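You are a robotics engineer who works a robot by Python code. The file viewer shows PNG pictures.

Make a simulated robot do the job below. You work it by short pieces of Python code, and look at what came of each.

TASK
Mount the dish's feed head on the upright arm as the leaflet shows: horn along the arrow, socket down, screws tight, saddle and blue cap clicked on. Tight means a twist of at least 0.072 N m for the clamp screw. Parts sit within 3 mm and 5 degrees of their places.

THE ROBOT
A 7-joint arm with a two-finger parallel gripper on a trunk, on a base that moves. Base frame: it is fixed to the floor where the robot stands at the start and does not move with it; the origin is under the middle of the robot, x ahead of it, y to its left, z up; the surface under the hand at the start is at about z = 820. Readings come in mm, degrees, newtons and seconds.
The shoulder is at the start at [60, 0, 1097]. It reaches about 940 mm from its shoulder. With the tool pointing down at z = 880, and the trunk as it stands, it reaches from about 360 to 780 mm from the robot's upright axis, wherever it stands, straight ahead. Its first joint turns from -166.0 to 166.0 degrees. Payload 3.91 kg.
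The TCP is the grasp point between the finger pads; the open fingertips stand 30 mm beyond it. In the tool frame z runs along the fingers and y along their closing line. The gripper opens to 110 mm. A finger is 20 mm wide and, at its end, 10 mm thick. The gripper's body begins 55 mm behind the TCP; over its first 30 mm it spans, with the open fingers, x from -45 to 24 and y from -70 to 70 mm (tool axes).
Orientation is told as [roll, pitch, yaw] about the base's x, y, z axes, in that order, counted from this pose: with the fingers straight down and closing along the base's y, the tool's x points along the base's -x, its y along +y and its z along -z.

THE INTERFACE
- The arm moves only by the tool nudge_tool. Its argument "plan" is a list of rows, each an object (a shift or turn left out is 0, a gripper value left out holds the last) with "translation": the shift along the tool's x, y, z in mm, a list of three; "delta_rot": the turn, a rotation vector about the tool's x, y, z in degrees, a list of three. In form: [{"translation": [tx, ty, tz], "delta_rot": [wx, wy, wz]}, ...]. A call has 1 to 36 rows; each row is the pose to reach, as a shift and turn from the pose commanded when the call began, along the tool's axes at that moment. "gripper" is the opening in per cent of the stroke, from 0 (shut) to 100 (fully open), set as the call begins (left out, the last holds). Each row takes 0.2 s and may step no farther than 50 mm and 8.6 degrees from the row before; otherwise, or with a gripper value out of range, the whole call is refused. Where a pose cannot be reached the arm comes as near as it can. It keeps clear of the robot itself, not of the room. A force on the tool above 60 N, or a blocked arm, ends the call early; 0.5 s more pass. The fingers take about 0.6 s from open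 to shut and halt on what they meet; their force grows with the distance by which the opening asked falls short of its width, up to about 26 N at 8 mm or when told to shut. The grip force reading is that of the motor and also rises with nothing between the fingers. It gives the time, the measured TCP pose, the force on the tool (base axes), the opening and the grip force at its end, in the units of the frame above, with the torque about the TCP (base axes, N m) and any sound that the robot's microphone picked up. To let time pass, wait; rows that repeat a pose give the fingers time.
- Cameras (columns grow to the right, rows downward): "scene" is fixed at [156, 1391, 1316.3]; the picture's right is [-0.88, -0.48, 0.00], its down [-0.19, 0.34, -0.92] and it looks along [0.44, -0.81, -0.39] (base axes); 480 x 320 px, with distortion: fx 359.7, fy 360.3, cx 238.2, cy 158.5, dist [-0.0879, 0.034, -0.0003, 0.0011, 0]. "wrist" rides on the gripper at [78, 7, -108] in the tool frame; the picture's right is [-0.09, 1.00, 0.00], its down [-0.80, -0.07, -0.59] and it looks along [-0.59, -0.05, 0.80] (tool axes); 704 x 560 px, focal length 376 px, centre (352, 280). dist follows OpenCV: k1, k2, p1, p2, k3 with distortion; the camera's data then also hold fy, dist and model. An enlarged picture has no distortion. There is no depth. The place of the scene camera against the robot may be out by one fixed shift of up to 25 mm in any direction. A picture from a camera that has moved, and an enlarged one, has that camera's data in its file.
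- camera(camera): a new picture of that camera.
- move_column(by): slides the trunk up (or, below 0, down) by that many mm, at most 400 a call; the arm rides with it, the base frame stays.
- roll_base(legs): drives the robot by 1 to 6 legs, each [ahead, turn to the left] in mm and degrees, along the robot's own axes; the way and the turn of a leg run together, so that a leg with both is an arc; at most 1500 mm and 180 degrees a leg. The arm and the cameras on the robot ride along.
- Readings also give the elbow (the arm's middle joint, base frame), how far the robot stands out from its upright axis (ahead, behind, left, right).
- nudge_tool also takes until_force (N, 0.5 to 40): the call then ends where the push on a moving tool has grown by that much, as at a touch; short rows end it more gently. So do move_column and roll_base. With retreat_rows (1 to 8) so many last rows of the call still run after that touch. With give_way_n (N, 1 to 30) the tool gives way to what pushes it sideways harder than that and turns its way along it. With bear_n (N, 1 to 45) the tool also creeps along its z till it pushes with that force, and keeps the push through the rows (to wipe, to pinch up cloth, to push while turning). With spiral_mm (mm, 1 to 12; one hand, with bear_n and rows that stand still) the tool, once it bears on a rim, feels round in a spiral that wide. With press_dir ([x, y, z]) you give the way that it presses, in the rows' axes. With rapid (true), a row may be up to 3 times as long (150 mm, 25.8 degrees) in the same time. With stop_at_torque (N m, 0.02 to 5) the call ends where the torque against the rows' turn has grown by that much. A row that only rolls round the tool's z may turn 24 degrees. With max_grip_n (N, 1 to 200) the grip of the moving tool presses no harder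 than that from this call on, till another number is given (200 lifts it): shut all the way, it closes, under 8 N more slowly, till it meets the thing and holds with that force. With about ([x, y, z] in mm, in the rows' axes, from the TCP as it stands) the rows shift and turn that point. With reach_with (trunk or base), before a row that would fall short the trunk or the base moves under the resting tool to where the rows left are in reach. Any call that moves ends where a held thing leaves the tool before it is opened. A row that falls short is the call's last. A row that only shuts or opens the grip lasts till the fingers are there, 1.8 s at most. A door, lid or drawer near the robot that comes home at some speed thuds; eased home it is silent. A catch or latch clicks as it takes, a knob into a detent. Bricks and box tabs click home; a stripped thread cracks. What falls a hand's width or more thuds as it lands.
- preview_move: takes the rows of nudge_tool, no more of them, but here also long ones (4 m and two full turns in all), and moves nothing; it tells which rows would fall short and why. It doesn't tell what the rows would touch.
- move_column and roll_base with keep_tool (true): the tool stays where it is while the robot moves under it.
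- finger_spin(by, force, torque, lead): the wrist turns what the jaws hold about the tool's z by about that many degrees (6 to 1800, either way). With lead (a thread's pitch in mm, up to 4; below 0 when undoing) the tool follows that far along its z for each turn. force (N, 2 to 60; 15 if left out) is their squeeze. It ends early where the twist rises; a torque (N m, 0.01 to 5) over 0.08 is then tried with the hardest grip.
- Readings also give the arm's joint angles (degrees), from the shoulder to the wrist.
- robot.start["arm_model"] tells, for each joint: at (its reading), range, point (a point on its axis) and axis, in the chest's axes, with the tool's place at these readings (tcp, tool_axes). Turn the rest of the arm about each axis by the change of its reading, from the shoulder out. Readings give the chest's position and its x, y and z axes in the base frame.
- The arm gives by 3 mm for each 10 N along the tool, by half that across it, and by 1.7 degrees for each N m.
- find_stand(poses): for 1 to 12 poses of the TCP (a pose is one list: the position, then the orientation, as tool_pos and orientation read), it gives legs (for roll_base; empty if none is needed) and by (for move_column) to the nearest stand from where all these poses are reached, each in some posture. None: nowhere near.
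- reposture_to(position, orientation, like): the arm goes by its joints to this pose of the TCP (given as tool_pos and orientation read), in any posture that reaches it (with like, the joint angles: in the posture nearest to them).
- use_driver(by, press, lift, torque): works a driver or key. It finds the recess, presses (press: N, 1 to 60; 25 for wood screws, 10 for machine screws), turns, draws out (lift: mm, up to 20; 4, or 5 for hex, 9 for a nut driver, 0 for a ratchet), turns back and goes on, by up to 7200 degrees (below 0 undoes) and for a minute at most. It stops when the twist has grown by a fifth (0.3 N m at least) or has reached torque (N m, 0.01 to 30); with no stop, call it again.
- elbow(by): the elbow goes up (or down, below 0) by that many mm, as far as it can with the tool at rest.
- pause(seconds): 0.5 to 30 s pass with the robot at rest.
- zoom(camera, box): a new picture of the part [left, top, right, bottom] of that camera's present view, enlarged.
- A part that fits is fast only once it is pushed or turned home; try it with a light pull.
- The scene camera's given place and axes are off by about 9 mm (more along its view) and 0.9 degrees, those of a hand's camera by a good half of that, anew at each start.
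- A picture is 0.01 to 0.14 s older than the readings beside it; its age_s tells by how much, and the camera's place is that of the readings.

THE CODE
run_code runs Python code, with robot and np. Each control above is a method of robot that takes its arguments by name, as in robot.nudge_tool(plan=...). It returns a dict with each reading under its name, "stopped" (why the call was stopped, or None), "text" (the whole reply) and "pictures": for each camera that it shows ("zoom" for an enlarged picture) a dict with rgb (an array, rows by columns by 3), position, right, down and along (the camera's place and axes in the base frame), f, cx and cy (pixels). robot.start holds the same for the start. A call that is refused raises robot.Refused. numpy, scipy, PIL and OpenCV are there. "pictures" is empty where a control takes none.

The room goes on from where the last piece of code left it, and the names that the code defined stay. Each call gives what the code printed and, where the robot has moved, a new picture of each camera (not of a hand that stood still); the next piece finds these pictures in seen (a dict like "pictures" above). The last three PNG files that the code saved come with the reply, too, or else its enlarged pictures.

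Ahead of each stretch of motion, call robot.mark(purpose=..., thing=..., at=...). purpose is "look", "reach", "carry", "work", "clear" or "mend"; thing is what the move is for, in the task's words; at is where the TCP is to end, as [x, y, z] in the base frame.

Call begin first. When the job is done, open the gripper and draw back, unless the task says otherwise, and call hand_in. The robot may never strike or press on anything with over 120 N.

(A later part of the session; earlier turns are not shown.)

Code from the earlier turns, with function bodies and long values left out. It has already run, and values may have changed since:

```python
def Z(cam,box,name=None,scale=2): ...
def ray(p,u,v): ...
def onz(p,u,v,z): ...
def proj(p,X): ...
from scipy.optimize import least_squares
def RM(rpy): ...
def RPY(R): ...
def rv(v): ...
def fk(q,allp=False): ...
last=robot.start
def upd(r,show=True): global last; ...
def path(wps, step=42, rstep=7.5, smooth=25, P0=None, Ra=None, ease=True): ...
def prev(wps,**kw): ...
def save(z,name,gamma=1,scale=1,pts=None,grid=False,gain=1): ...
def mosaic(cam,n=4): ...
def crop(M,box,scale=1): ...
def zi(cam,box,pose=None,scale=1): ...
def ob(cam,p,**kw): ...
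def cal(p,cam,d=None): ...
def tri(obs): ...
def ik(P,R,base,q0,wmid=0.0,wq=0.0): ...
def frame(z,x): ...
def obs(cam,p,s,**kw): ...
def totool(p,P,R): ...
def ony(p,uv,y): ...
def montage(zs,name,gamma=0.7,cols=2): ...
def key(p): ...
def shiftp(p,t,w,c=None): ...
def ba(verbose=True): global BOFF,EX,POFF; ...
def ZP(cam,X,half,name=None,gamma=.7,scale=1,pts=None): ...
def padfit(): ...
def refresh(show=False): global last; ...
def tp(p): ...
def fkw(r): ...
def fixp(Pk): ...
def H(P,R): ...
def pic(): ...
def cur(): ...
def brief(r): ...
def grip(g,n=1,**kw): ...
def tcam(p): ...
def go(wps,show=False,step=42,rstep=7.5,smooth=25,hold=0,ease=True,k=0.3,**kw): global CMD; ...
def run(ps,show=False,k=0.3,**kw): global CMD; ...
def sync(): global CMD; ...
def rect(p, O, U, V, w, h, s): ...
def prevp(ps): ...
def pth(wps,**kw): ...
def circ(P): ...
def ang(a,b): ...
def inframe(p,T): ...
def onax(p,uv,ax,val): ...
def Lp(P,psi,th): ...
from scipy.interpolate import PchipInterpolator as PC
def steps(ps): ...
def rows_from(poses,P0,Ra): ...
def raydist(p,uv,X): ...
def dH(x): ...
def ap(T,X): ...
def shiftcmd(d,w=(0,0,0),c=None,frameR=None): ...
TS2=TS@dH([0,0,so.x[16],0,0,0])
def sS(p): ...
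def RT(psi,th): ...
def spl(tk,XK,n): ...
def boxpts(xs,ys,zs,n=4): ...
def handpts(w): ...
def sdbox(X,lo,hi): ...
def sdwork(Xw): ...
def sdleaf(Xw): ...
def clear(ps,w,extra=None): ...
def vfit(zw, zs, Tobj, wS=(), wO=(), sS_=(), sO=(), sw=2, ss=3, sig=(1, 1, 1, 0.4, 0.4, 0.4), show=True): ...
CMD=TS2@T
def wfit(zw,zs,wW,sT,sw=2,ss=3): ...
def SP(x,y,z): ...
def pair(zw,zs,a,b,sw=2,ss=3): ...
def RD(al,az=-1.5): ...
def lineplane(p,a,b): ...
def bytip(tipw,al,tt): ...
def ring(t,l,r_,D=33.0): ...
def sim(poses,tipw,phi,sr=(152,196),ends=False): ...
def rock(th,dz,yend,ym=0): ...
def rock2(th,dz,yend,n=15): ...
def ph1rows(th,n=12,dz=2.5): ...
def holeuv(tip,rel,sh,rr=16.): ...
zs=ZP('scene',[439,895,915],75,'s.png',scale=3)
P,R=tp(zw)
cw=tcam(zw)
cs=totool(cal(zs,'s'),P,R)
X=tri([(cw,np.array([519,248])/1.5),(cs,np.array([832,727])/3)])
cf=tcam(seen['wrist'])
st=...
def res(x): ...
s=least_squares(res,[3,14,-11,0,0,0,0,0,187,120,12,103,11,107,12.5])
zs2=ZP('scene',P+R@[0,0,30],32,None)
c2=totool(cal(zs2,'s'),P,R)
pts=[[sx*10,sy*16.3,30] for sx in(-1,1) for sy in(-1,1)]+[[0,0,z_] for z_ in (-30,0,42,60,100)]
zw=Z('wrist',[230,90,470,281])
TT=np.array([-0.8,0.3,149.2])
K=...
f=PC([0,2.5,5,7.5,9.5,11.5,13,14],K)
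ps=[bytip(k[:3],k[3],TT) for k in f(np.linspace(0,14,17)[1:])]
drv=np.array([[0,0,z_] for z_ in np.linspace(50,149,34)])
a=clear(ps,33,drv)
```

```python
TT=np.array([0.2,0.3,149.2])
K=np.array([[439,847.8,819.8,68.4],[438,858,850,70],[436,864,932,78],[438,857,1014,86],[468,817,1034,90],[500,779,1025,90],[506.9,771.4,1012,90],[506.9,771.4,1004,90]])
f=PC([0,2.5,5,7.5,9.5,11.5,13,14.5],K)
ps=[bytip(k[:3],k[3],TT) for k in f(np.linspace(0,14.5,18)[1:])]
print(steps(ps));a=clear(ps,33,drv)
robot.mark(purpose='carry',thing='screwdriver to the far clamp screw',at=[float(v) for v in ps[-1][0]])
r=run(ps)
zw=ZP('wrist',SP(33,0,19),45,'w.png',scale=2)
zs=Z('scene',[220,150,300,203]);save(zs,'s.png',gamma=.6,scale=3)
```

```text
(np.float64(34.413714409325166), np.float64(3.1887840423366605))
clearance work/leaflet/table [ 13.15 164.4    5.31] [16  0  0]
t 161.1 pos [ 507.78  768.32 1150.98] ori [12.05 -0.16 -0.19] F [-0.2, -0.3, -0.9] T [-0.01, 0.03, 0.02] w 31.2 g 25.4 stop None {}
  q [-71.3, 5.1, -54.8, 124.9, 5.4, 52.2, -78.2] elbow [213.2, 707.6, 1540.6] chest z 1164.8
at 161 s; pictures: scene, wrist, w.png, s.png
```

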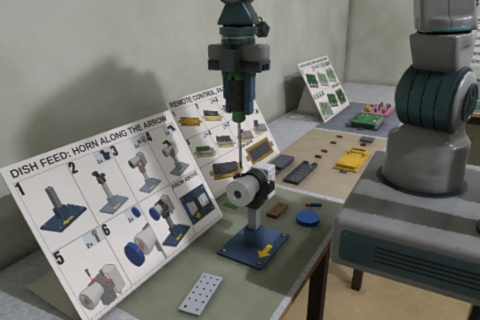

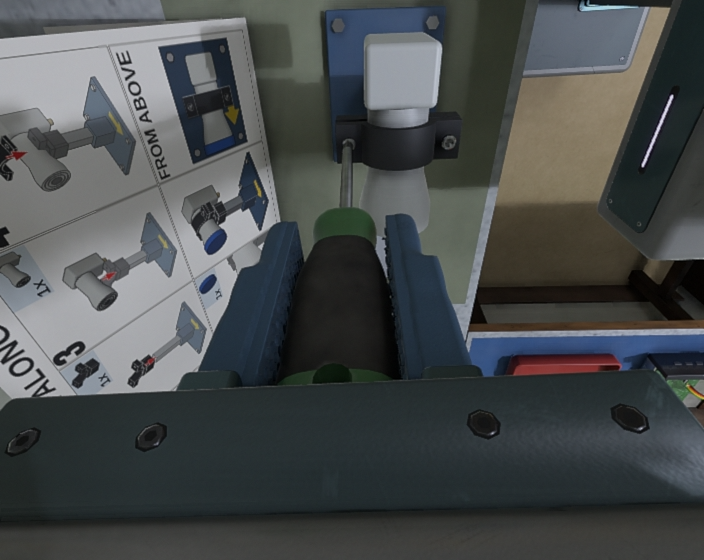

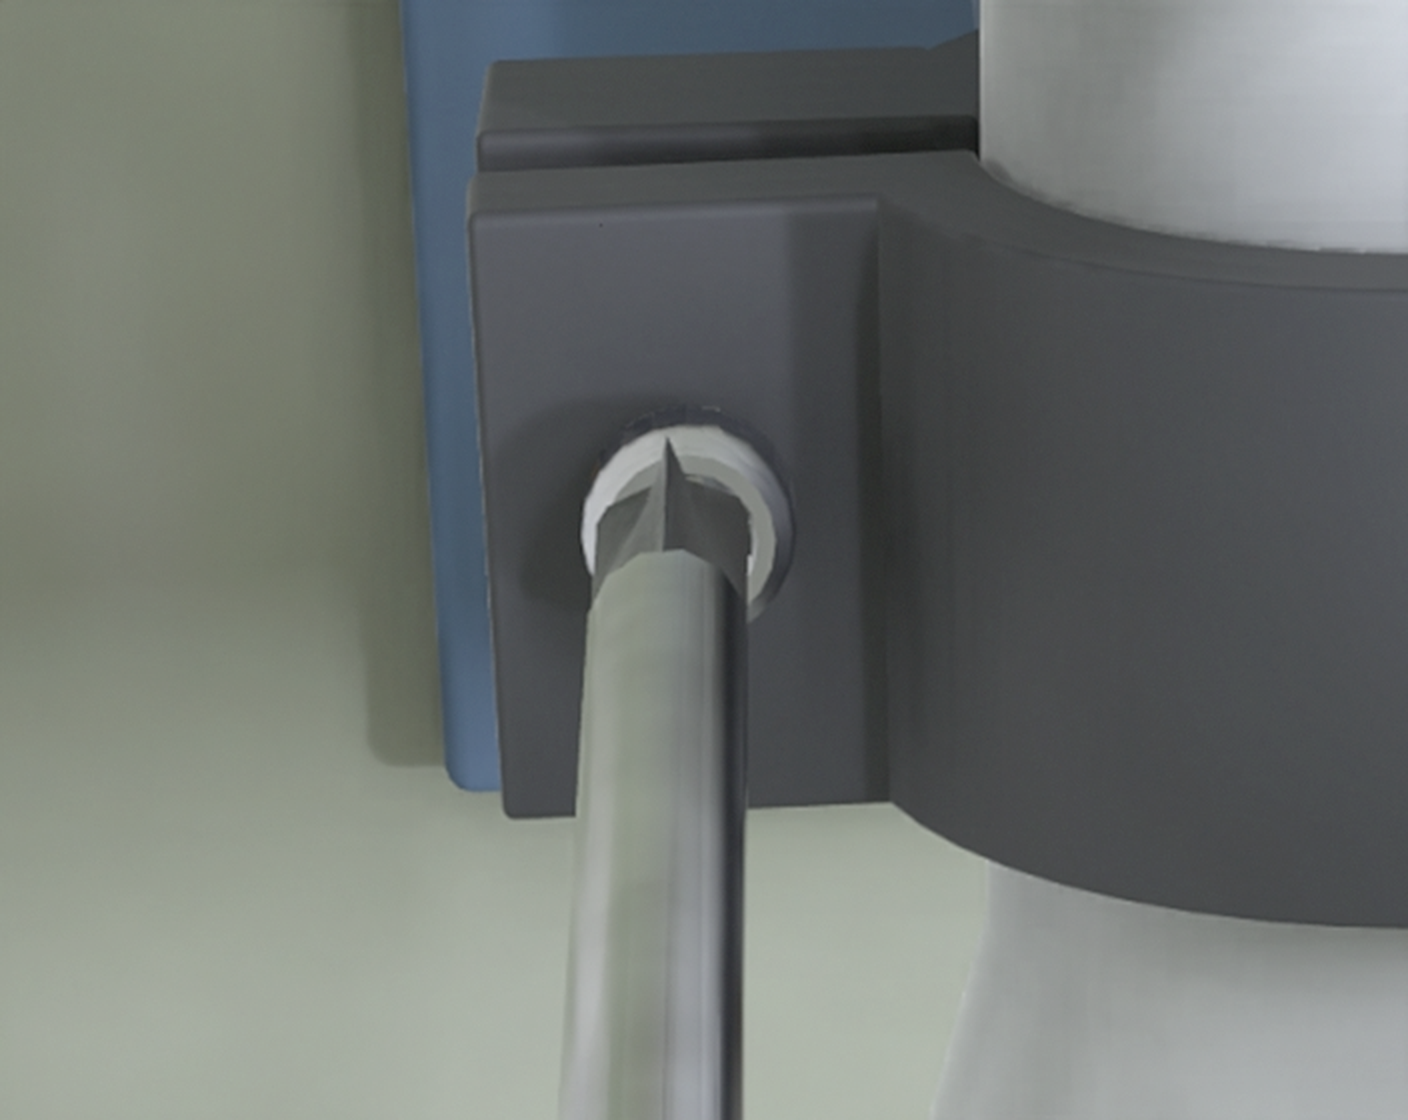

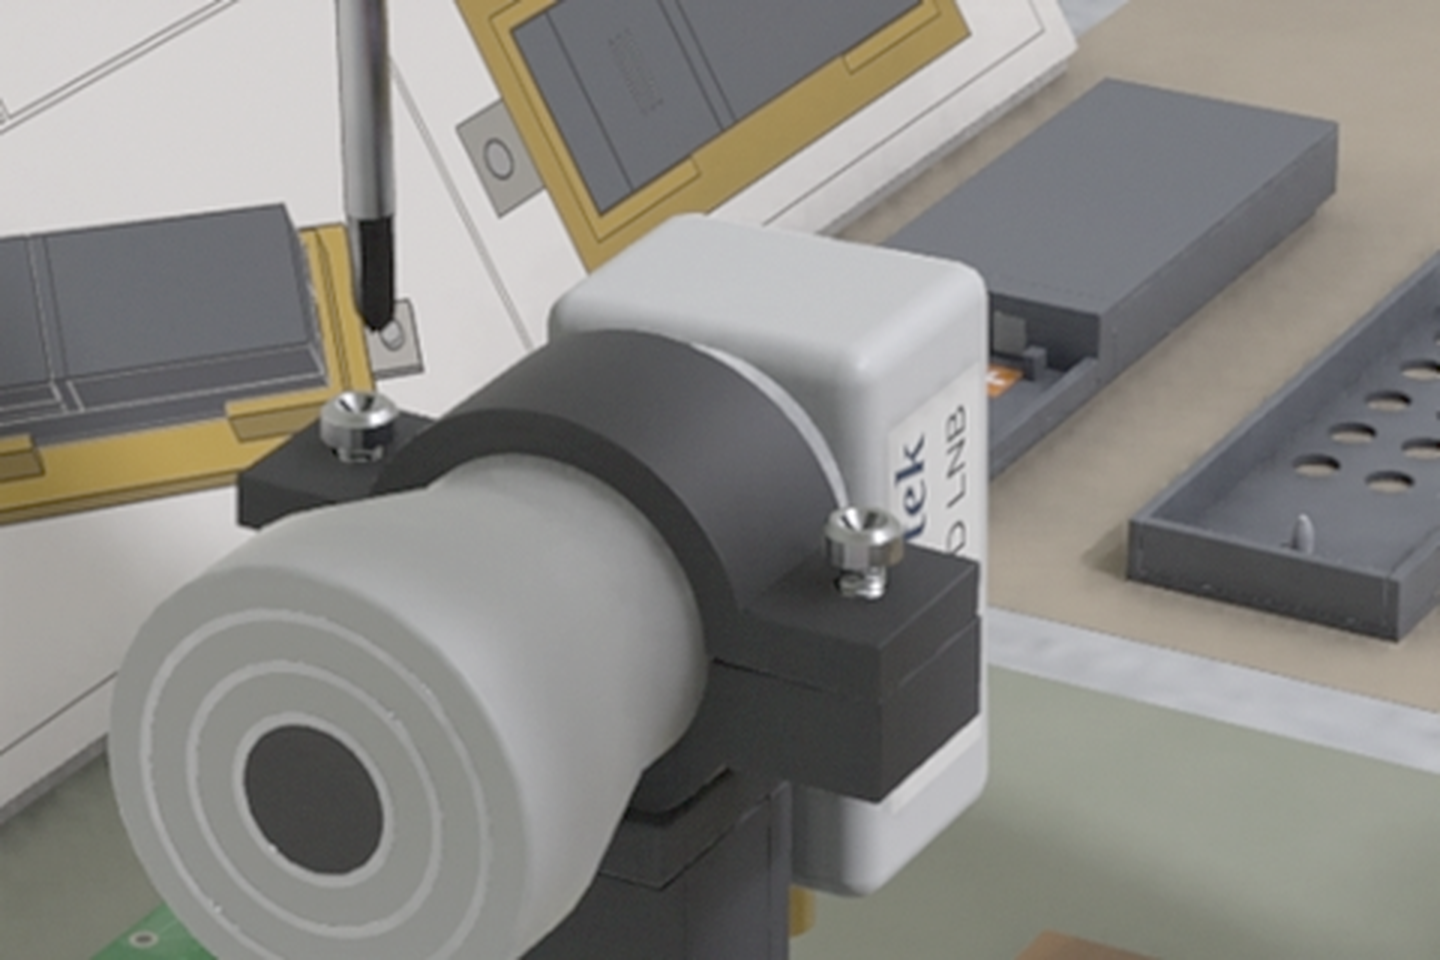

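```python
Xt,e1=pair(zw,zs,(674,500),(377,328));Xh,e2=pair(zw,zs,(686,541),(359,403));print(Xt,e1,Xh,e2,Xt-Xh)
P,R=tp(zw);print('tip tool',R.T@(ap(TS2,Xt)-P));print(R[:,2],TS2[:3,2]);print(last['text'])
print(onax(tcam(zw),np.array([674,500])/2,2,149.2))
```

```text
[33.56 -4.05 23.07] [-0.28  0.49  0.14] [33.46  0.18 15.09] [-0.21  0.37  0.11] [ 0.1  -4.22  7.98]
tip tool [  1.12   0.82 149.24]
[ 0.  0. -1.] [0. 0. 1.]
t: 161.1
tool_pos: [507.3, 769.4, 1150.9]
orientation: [0.0, -0.1, 89.6]
force: [-0.2, -0.3, -0.9]
ft_torque: [-0.01, 0.03, 0.02]
width: 31.2
grip_force: 25.4
joint angles: [-71.3, 5.1, -54.8, 124.9, 5.4, 52.2, -78.2]
elbow: [213.2, 707.6, 1540.6]
joints allow a turn about the tool's z of: [320.0, -90.0]
trunk travel left (down, up): [-609.0, 1.0]
robot x, y, heading: [107.8, 664.5, -2.4]
stands out: [455.0, 257.0, 277.0, 258.0]
chest position: [105.1, 666.1, 1164.8]
chest axes: [[0.9994, -0.0343, -0.0001], [0.0343, 0.9994, -0.0003], [0.0001, 0.0003, 1.0]]
[  0.86   0.29 149.2 ]
at 161 s; pictures: none, as the robot has not moved
```

```python
sync();d=TS2[:3,:3]@np.array([-0.1,4.2,-2.5]);P0=CMD[:3,3].copy();R_=RD(90,-.35)
tip0=ap(CMD,[1,.4,149.2]);TT=np.array([1,.4,149.2])
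ps=[(tip0+d*t-R_@TT,R_) for t in (.4,.85,1)]
robot.mark(purpose='carry',thing='screwdriver to the far clamp screw',at=[float(v) for v in ps[-1][0]])
r=run(ps)
zw=ZP('wrist',SP(33,0,19),45,'w.png',scale=2)
zs=Z('scene',[220,150,300,203]);save(zs,'s.png',gamma=.6,scale=3)
```

```text
t 162.0 pos [ 505.46  772.92 1147.57] ori [12.04 -0.12 -0.15] F [0.7, -0.2, -0.7] T [0.0, -0.01, 0.0] w 31.2 g 25.2 stop None {}
  q [-74.4, 6.2, -57.5, 125.3, 6.8, 51.5, -78.7] elbow [216.9, 713.4, 1543.3] chest z 1165.7
at 162 s; pictures: scene, wrist, w.png, s.png
```

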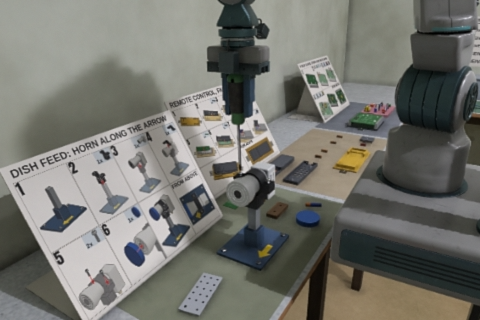

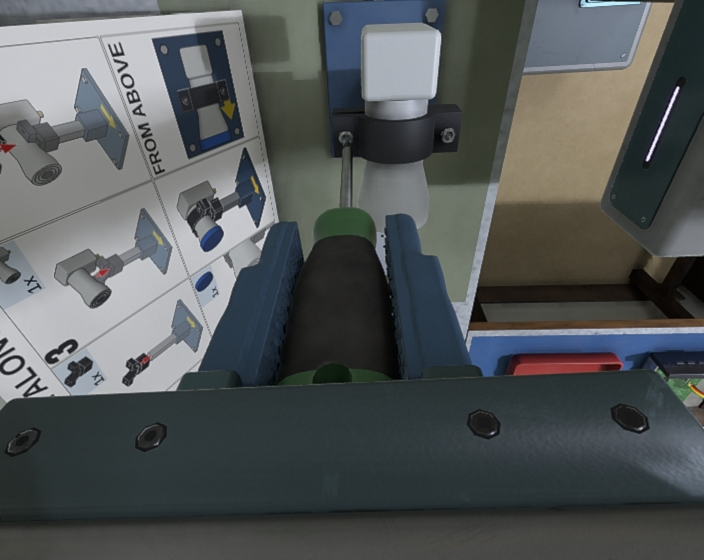

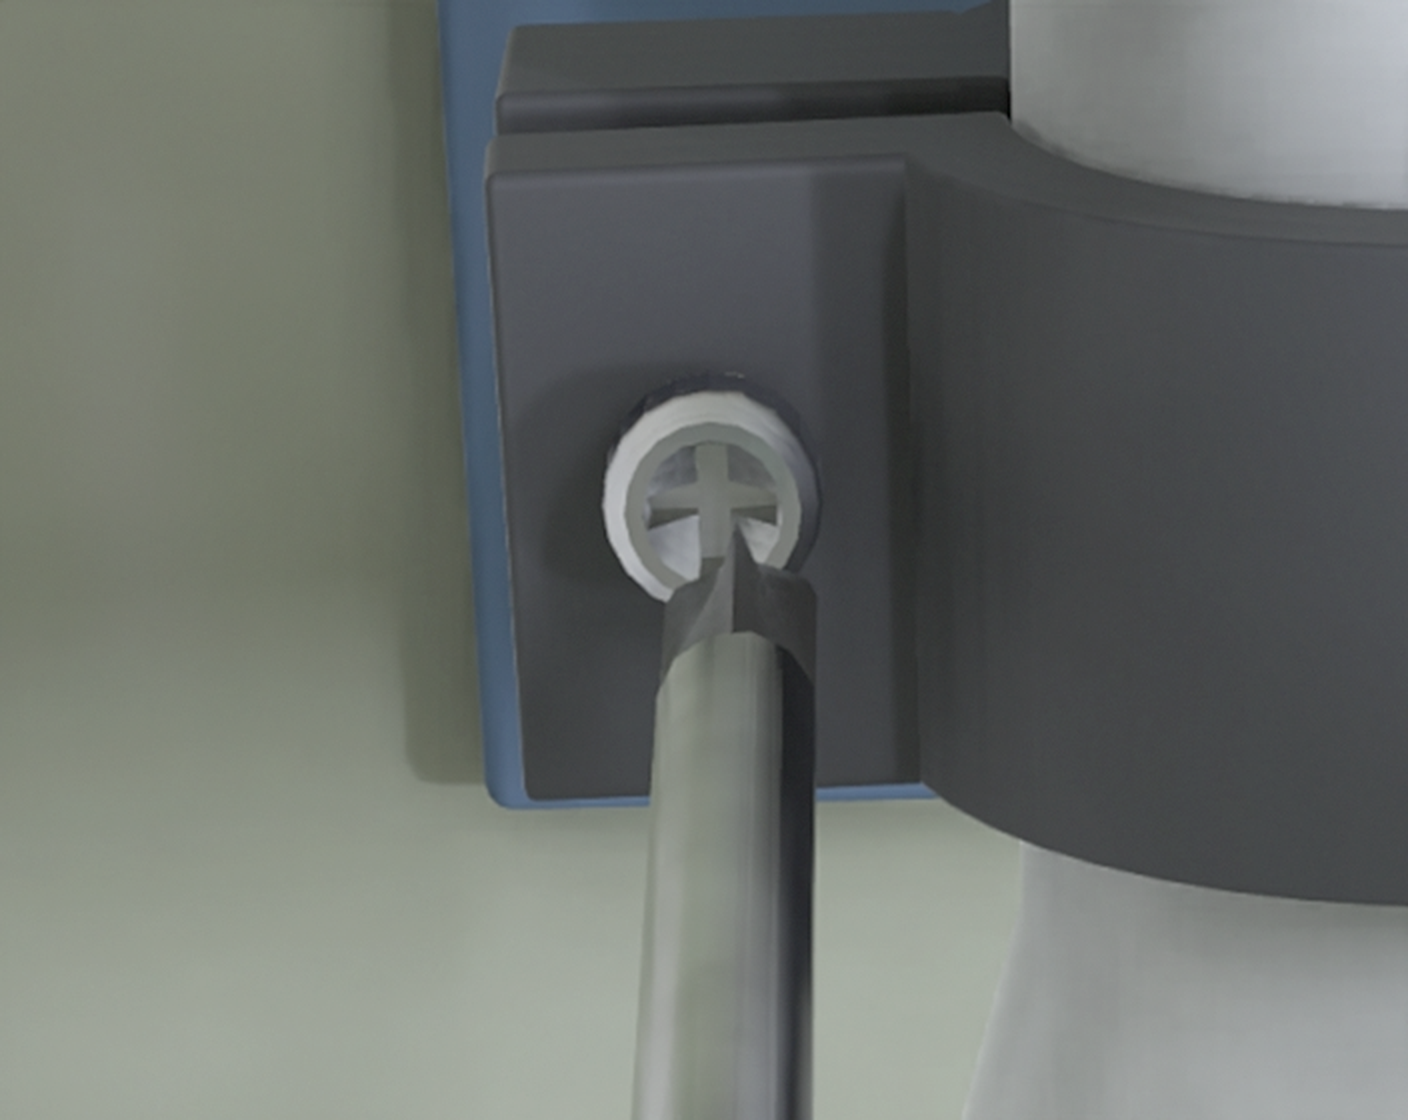

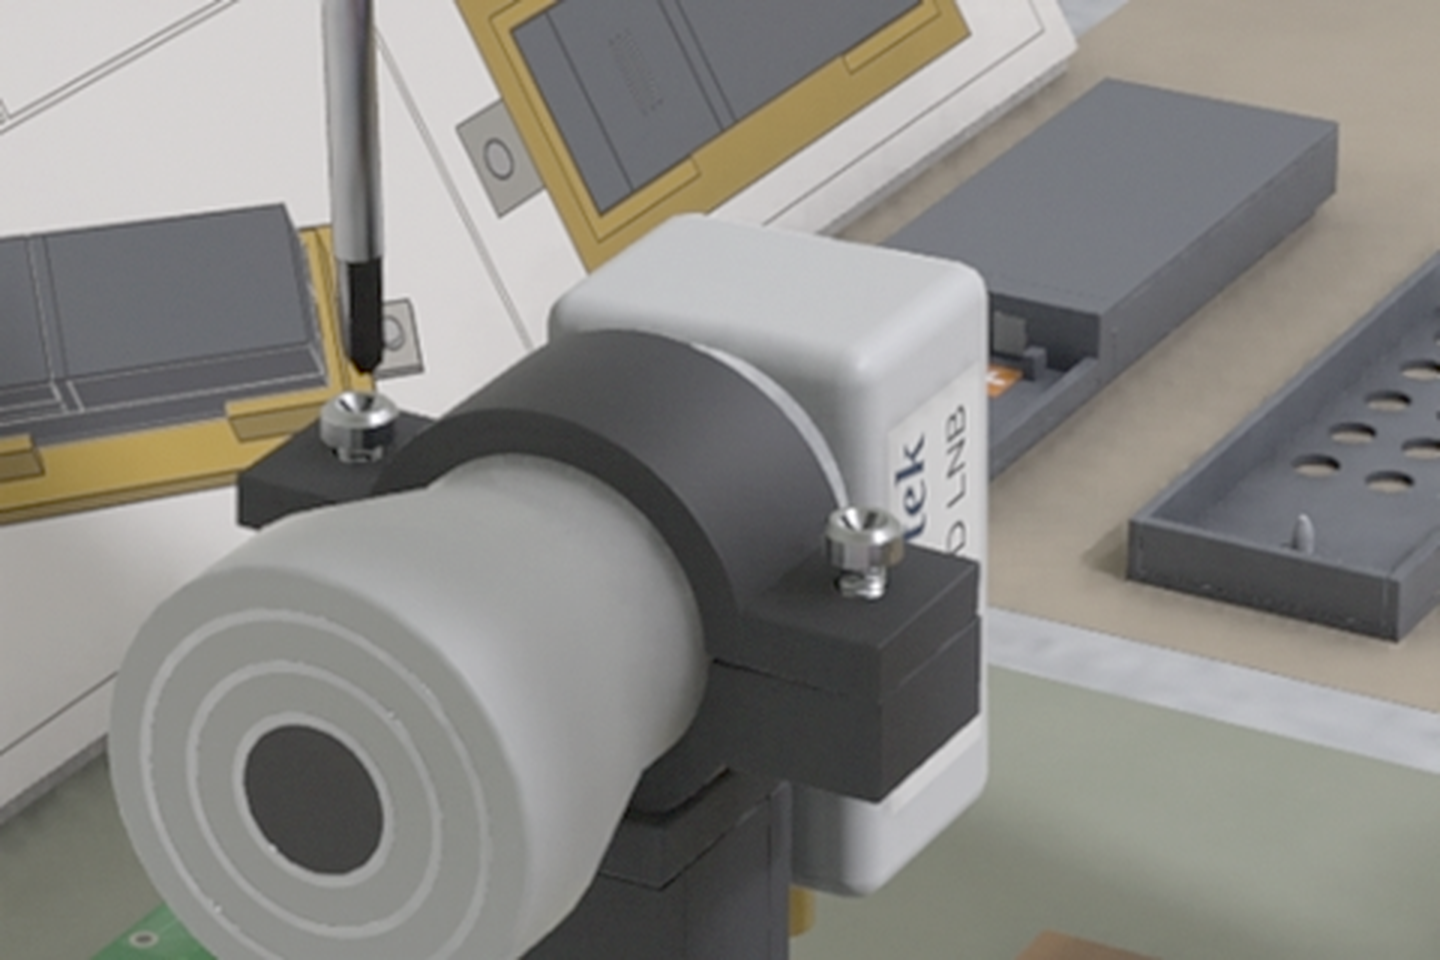

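```python
Xt,e1=pair(zw,zs,(741,582),(366,372));Xh,e2=pair(zw,zs,(712,511),(359,403));print(Xt,e1,Xh,e2,Xt-Xh)
```

```text
[31.5   0.75 19.63] [ 0.02 -0.03 -0.01] [33.   -0.54 14.77] [ 0.17 -0.29 -0.08] [-1.49  1.29  4.85]
at 162 s; pictures: none, as the robot has not moved
```

```python
d=TS2[:3,:3]@np.array([1.3,-1.1,0]);ps=[(CMD[:3,3]+d,CMD[:3,:3].copy())]
r=run(ps)
zw=ZP('wrist',SP(33,0,19),45,'w.png',scale=2)
zs=Z('scene',[220,150,300,203]);save(zs,'s.png',gamma=.6,scale=3)
```

```text
t 162.6 pos [ 506.49  771.49 1147.12] ori [12.08 -0.09 -0.22] F [-0.3, -0.7, -1.0] T [0.0, 0.0, 0.0] w 31.2 g 25.1 stop None {}
  q [-74.0, 6.3, -57.5, 125.2, 7.0, 51.6, -79.2] elbow [215.3, 714.7, 1543.2] chest z 1165.7
at 163 s; pictures: scene, wrist, w.png, s.png
```

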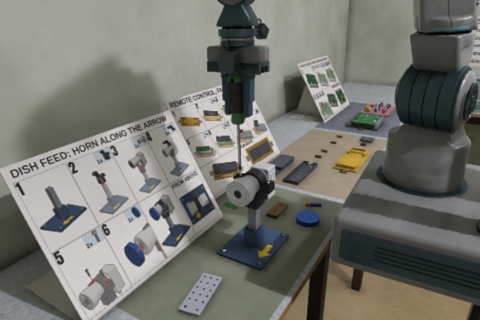

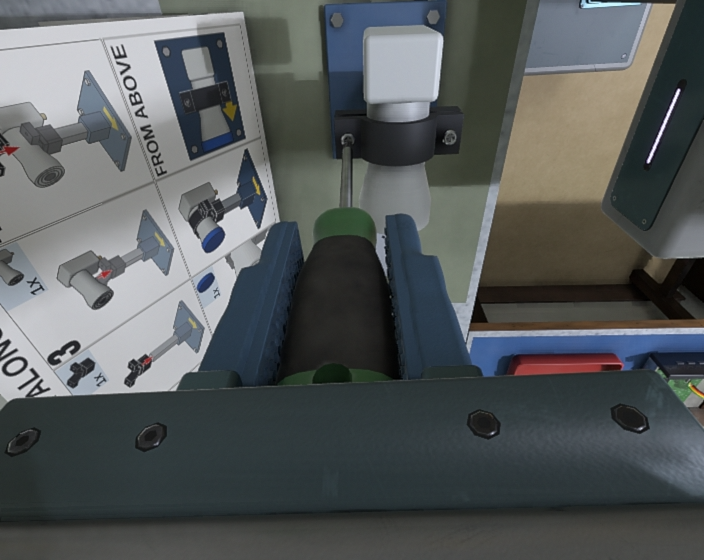

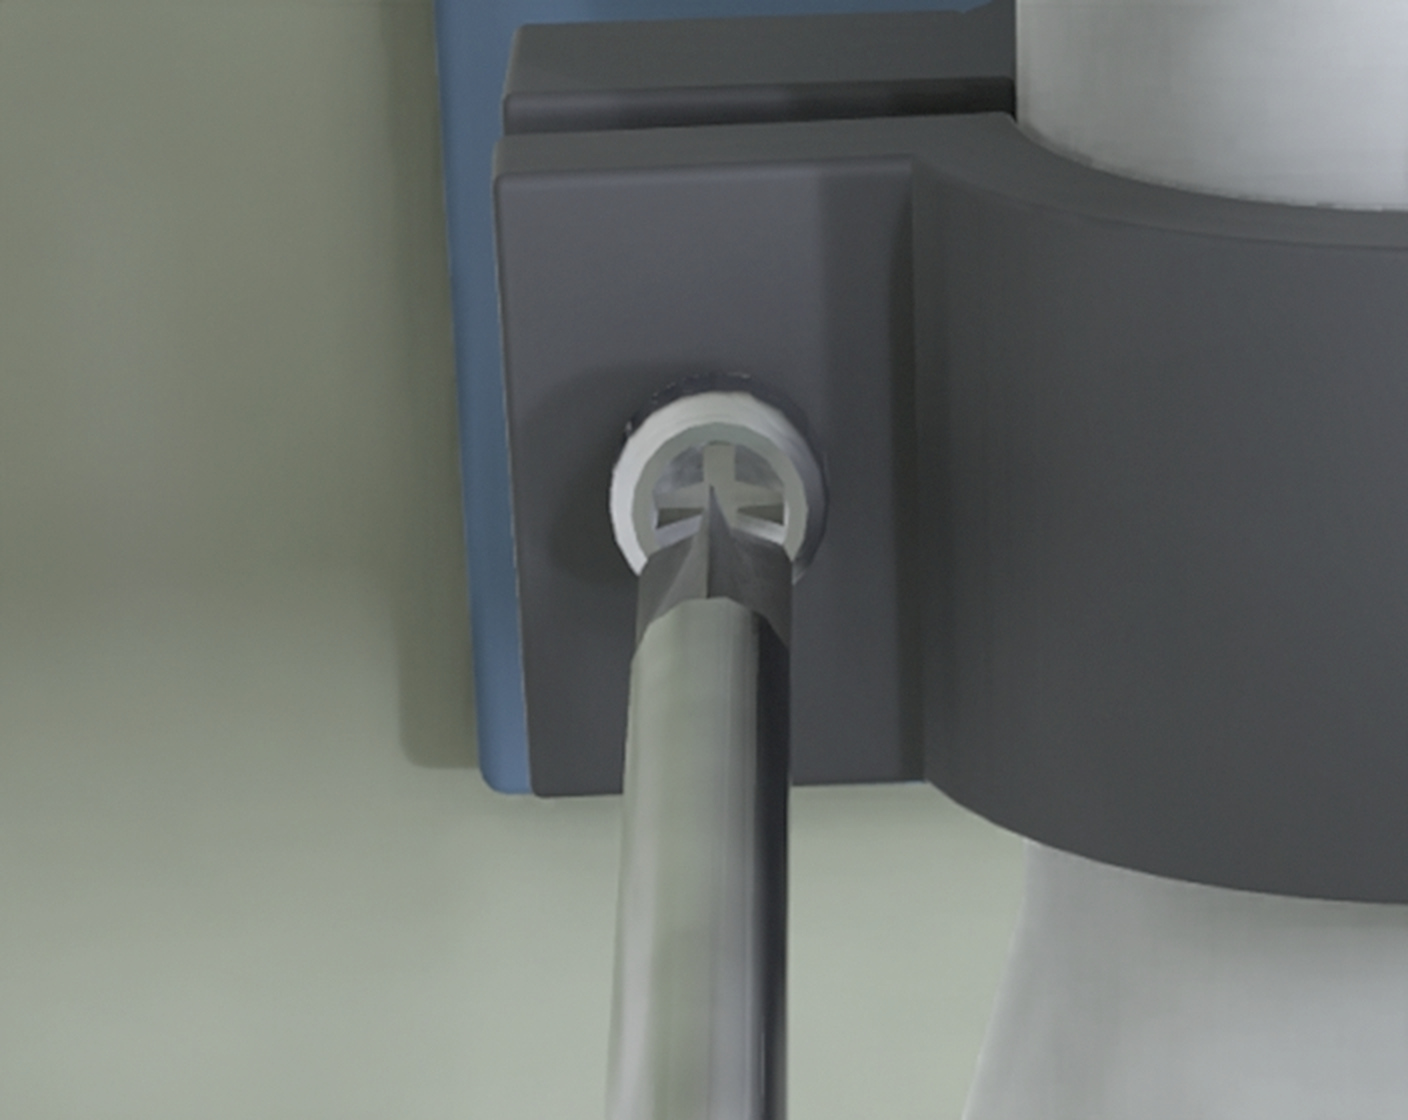

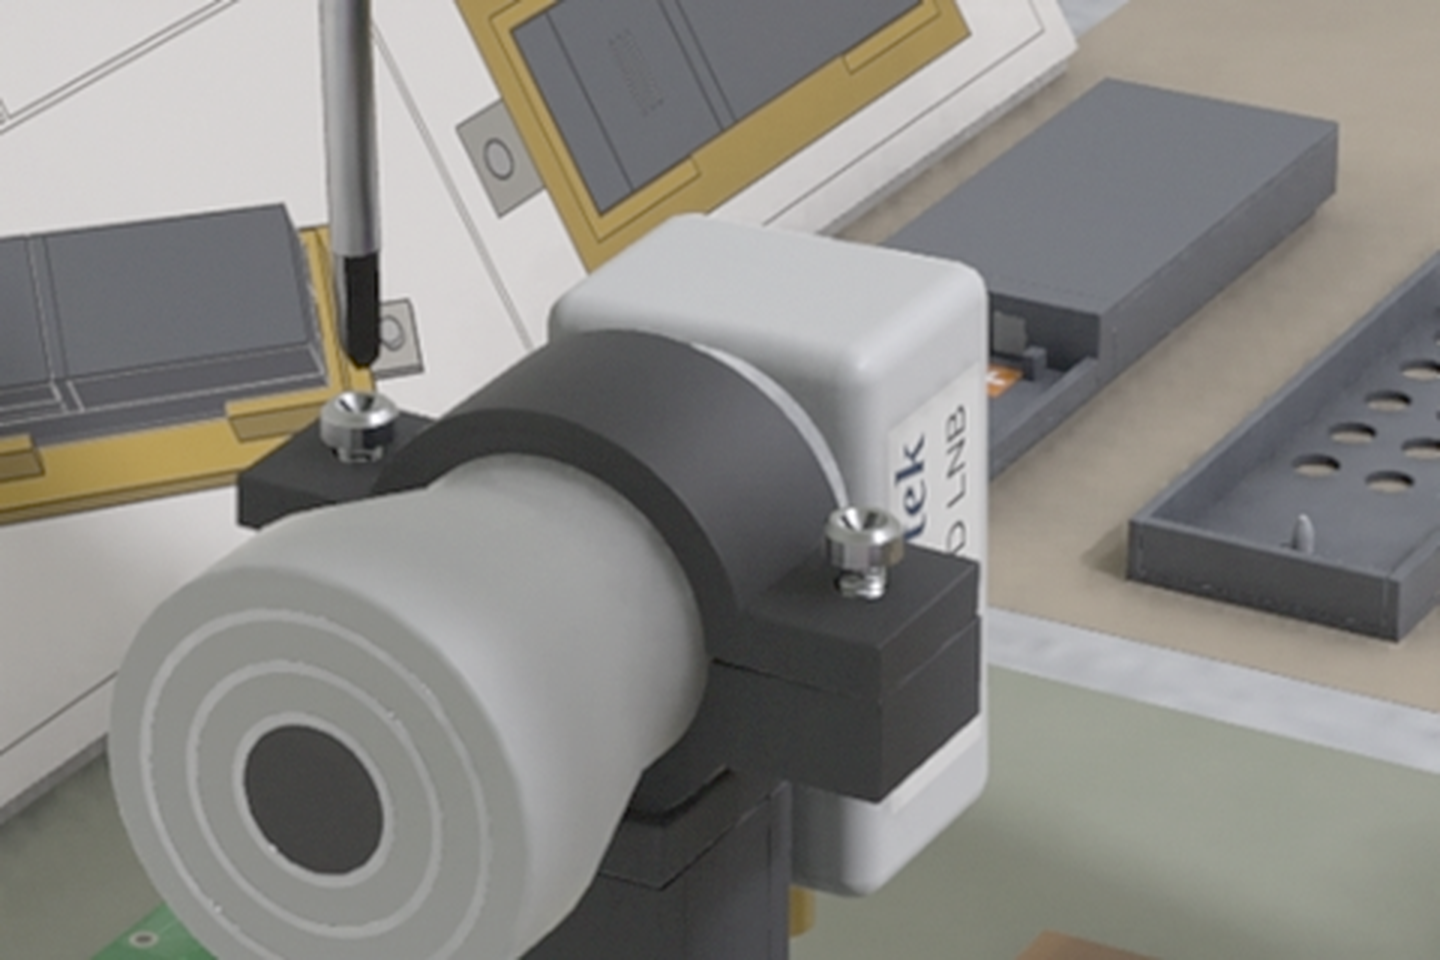

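```python
robot.mark(purpose='work',thing='far clamp screw: tighten',at=[float(v) for v in cur()[0]-[0,0,10]])
r=upd(robot.use_driver(by=3600,press=10,lift=4,torque=0.12))
zw=ZP('wrist',SP(33,0,15),45,'w.png',scale=2)
zs=Z('scene',[220,150,300,203]);save(zs,'s.png',gamma=.6,scale=3)
```

```text
t: 225.1
tool_pos: [507.2, 772.4, 1144.9]
orientation: [-0.3, -0.7, 170.4]
force: [0.9, 0.1, -0.7]
ft_torque: [0.0, 0.02, 0.04]
width: 31.2
grip_force: 24.7
joint angles: [-93.0, 28.8, -90.4, 125.0, 34.1, 60.7, 171.5]
elbow: [197.2, 849.1, 1496.6]
trunk travel left (down, up): [-610.0, 0.0]
robot x, y, heading: [107.8, 664.5, -2.4]
stands out: [502.0, 257.0, 277.0, 258.0]
chest position: [105.0, 665.9, 1165.1]
chest axes: [[0.9994, -0.0342, 0.0], [0.0342, 0.9994, -0.0001], [0.0, 0.0001, 1.0]]
turned: 553.0
at 225 s; pictures: scene, wrist, w.png, s.png
```

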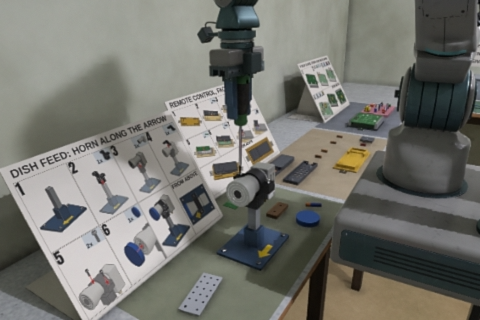

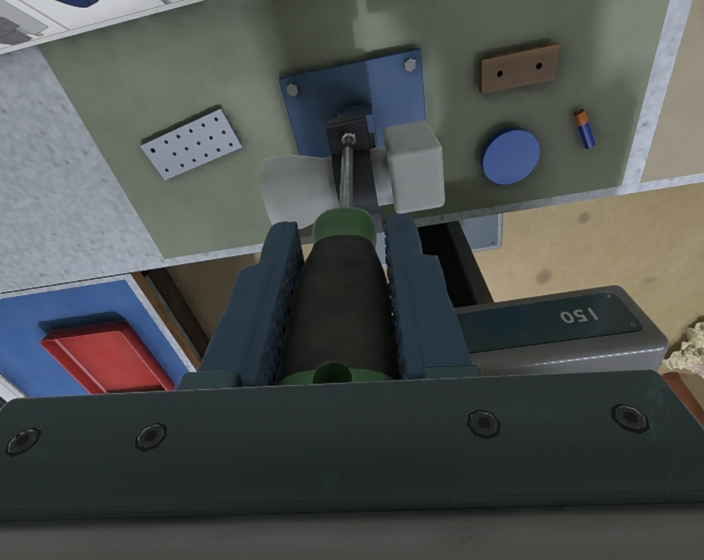

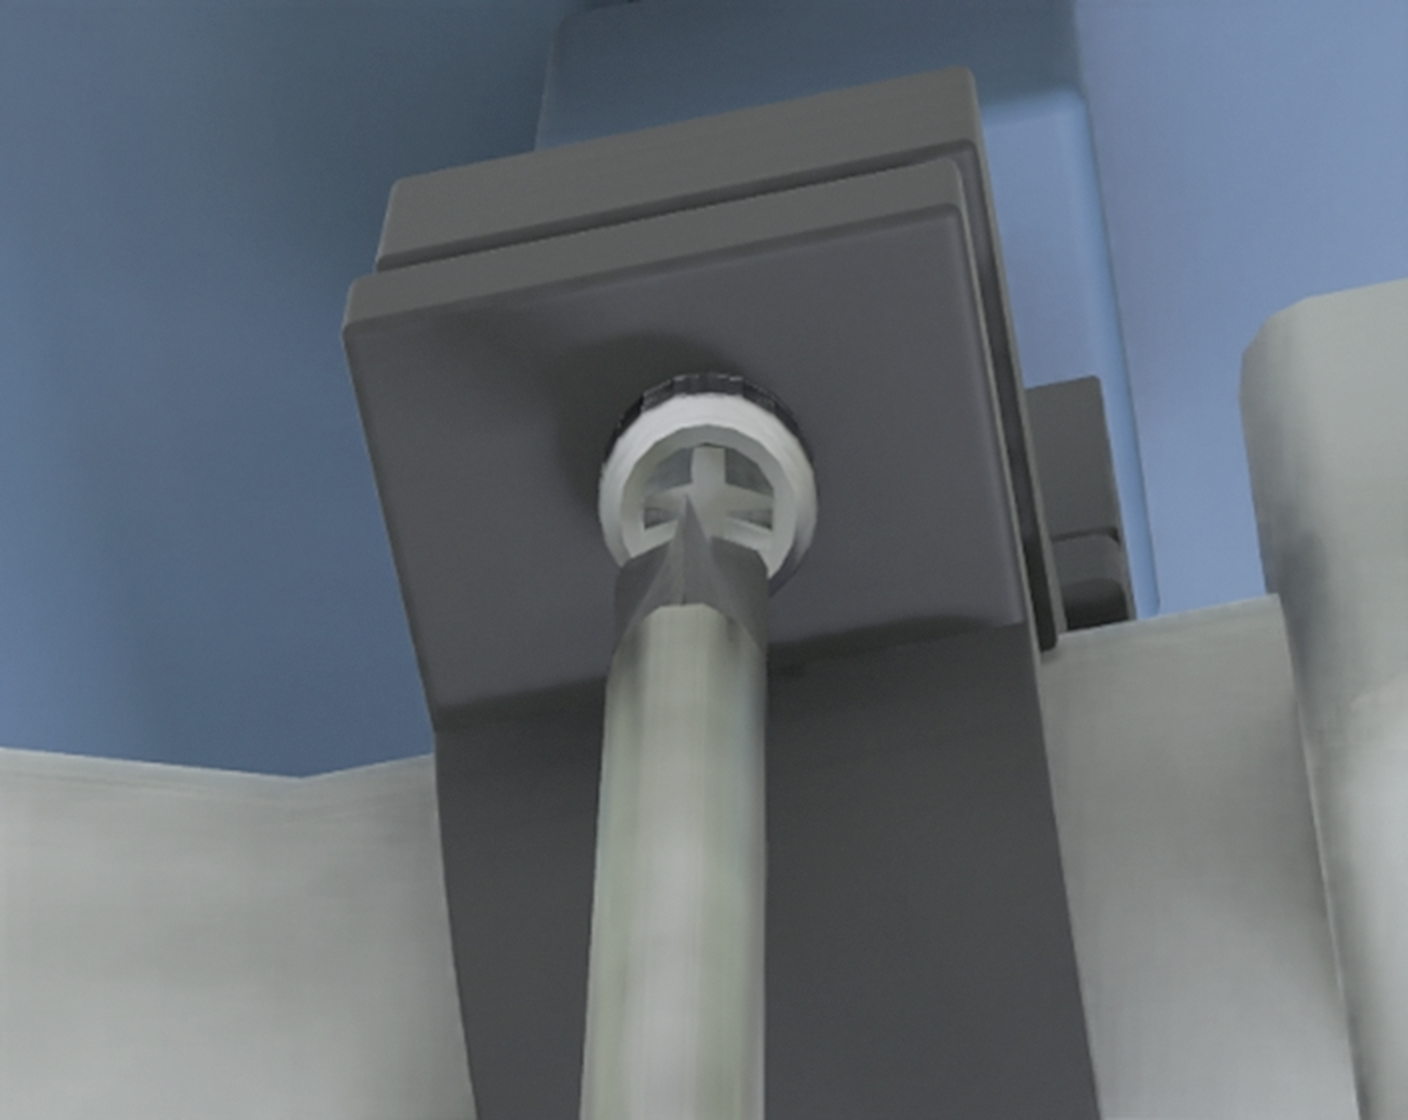

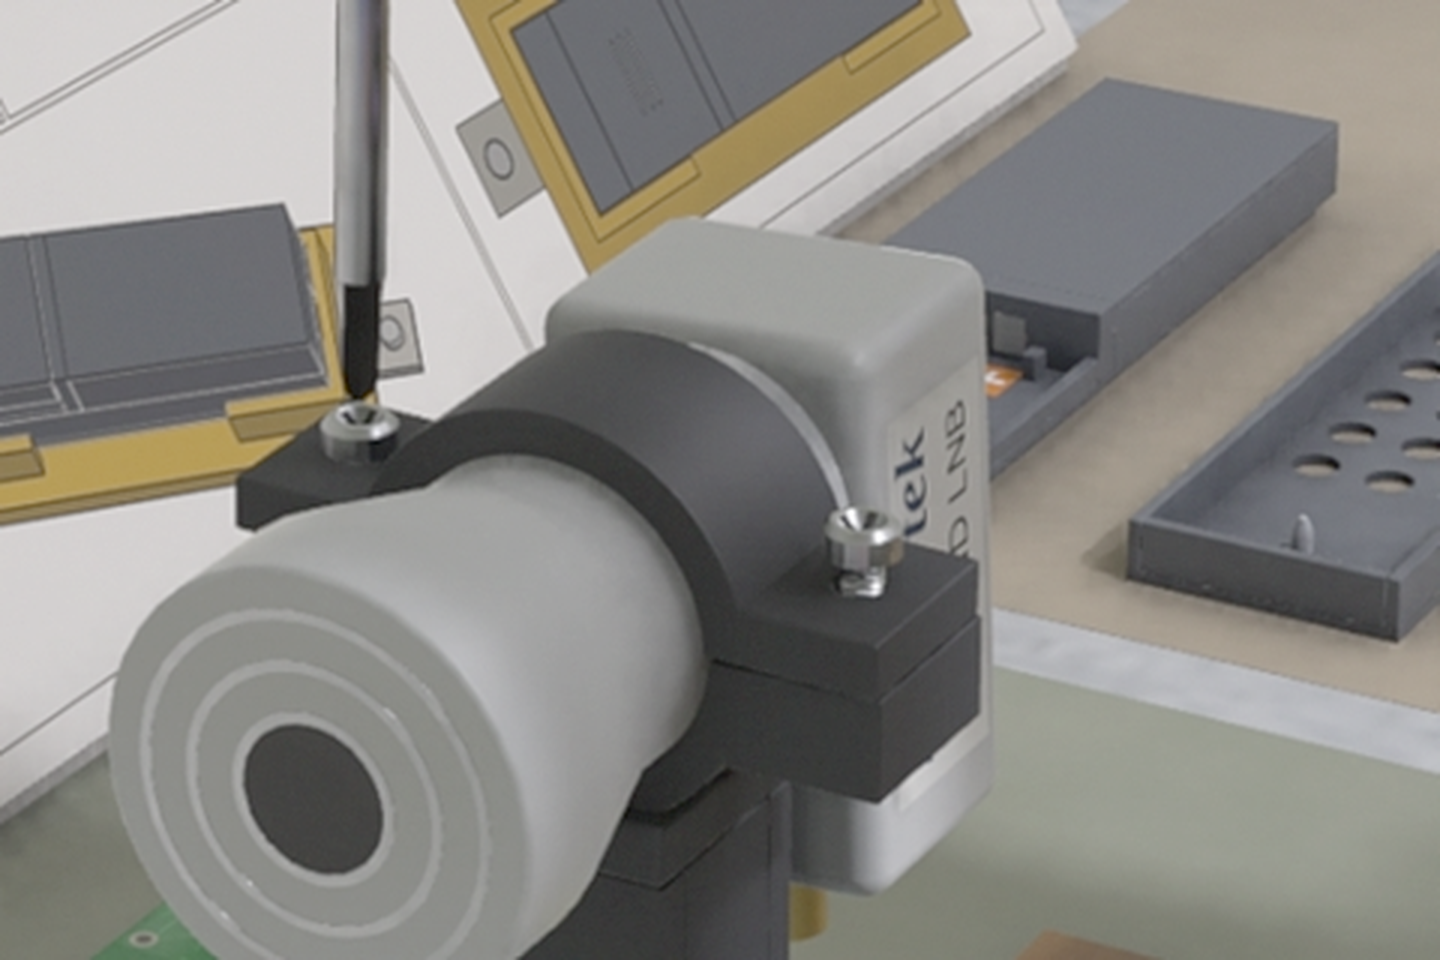

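```python
cs=sS(zs)
def roll_from(a,b):
    A=onax(cs,np.array(a)/3,1,-55);B=onax(cs,np.array(b)/3,1,-55);return A,B,np.degrees(np.arctan2(A[0]-B[0],A[2]-B[2]))
print(roll_from((988,300),(988,760)));print(roll_from((983,295),(994,760)))
zs3=Z('scene',[245,158,295,206]);save(zs3,'s.png',gamma=.7,scale=3)
zw=ZP('wrist',SP(10,0,5),120,'w.png',scale=2)
print({k:v for k,v in r.items() if k not in('pictures','text')})
```

```text
(array([-21.49, -55.  ,  18.8 ]), array([-22.7 , -55.  , -42.52]), np.float64(1.1294435602204425))
(array([-20.82, -55.  ,  19.31]), array([-23.51, -55.  , -42.32]), np.float64(2.504673098951362))
{'stopped': None, 't': 225.1, 'tool_pos': [507.2, 772.4, 1144.9], 'orientation': [-0.3, -0.7, 170.4], 'force': [0.9, 0.1, -0.7], 'ft_torque': [0.0, 0.02, 0.04], 'width': 31.2, 'grip_force': 24.7, 'joint angles': [-93.0, 28.8, -90.4, 125.0, 34.1, 60.7, 171.5], 'elbow': [197.2, 849.1, 1496.6], 'trunk travel left (down, up)': [-610.0, 0.0], 'robot x, y, heading': [107.8, 664.5, -2.4], 'stands out': [502.0, 257.0, 277.0, 258.0], 'chest position': [105.0, 665.9, 1165.1], 'chest axes': [[0.9994, -0.0342, 0.0], [0.0342, 0.9994, -0.0001], [0.0, 0.0001, 1.0]], 'turned': 553.0}
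at 225 s; pictures: s.png, w.png
```

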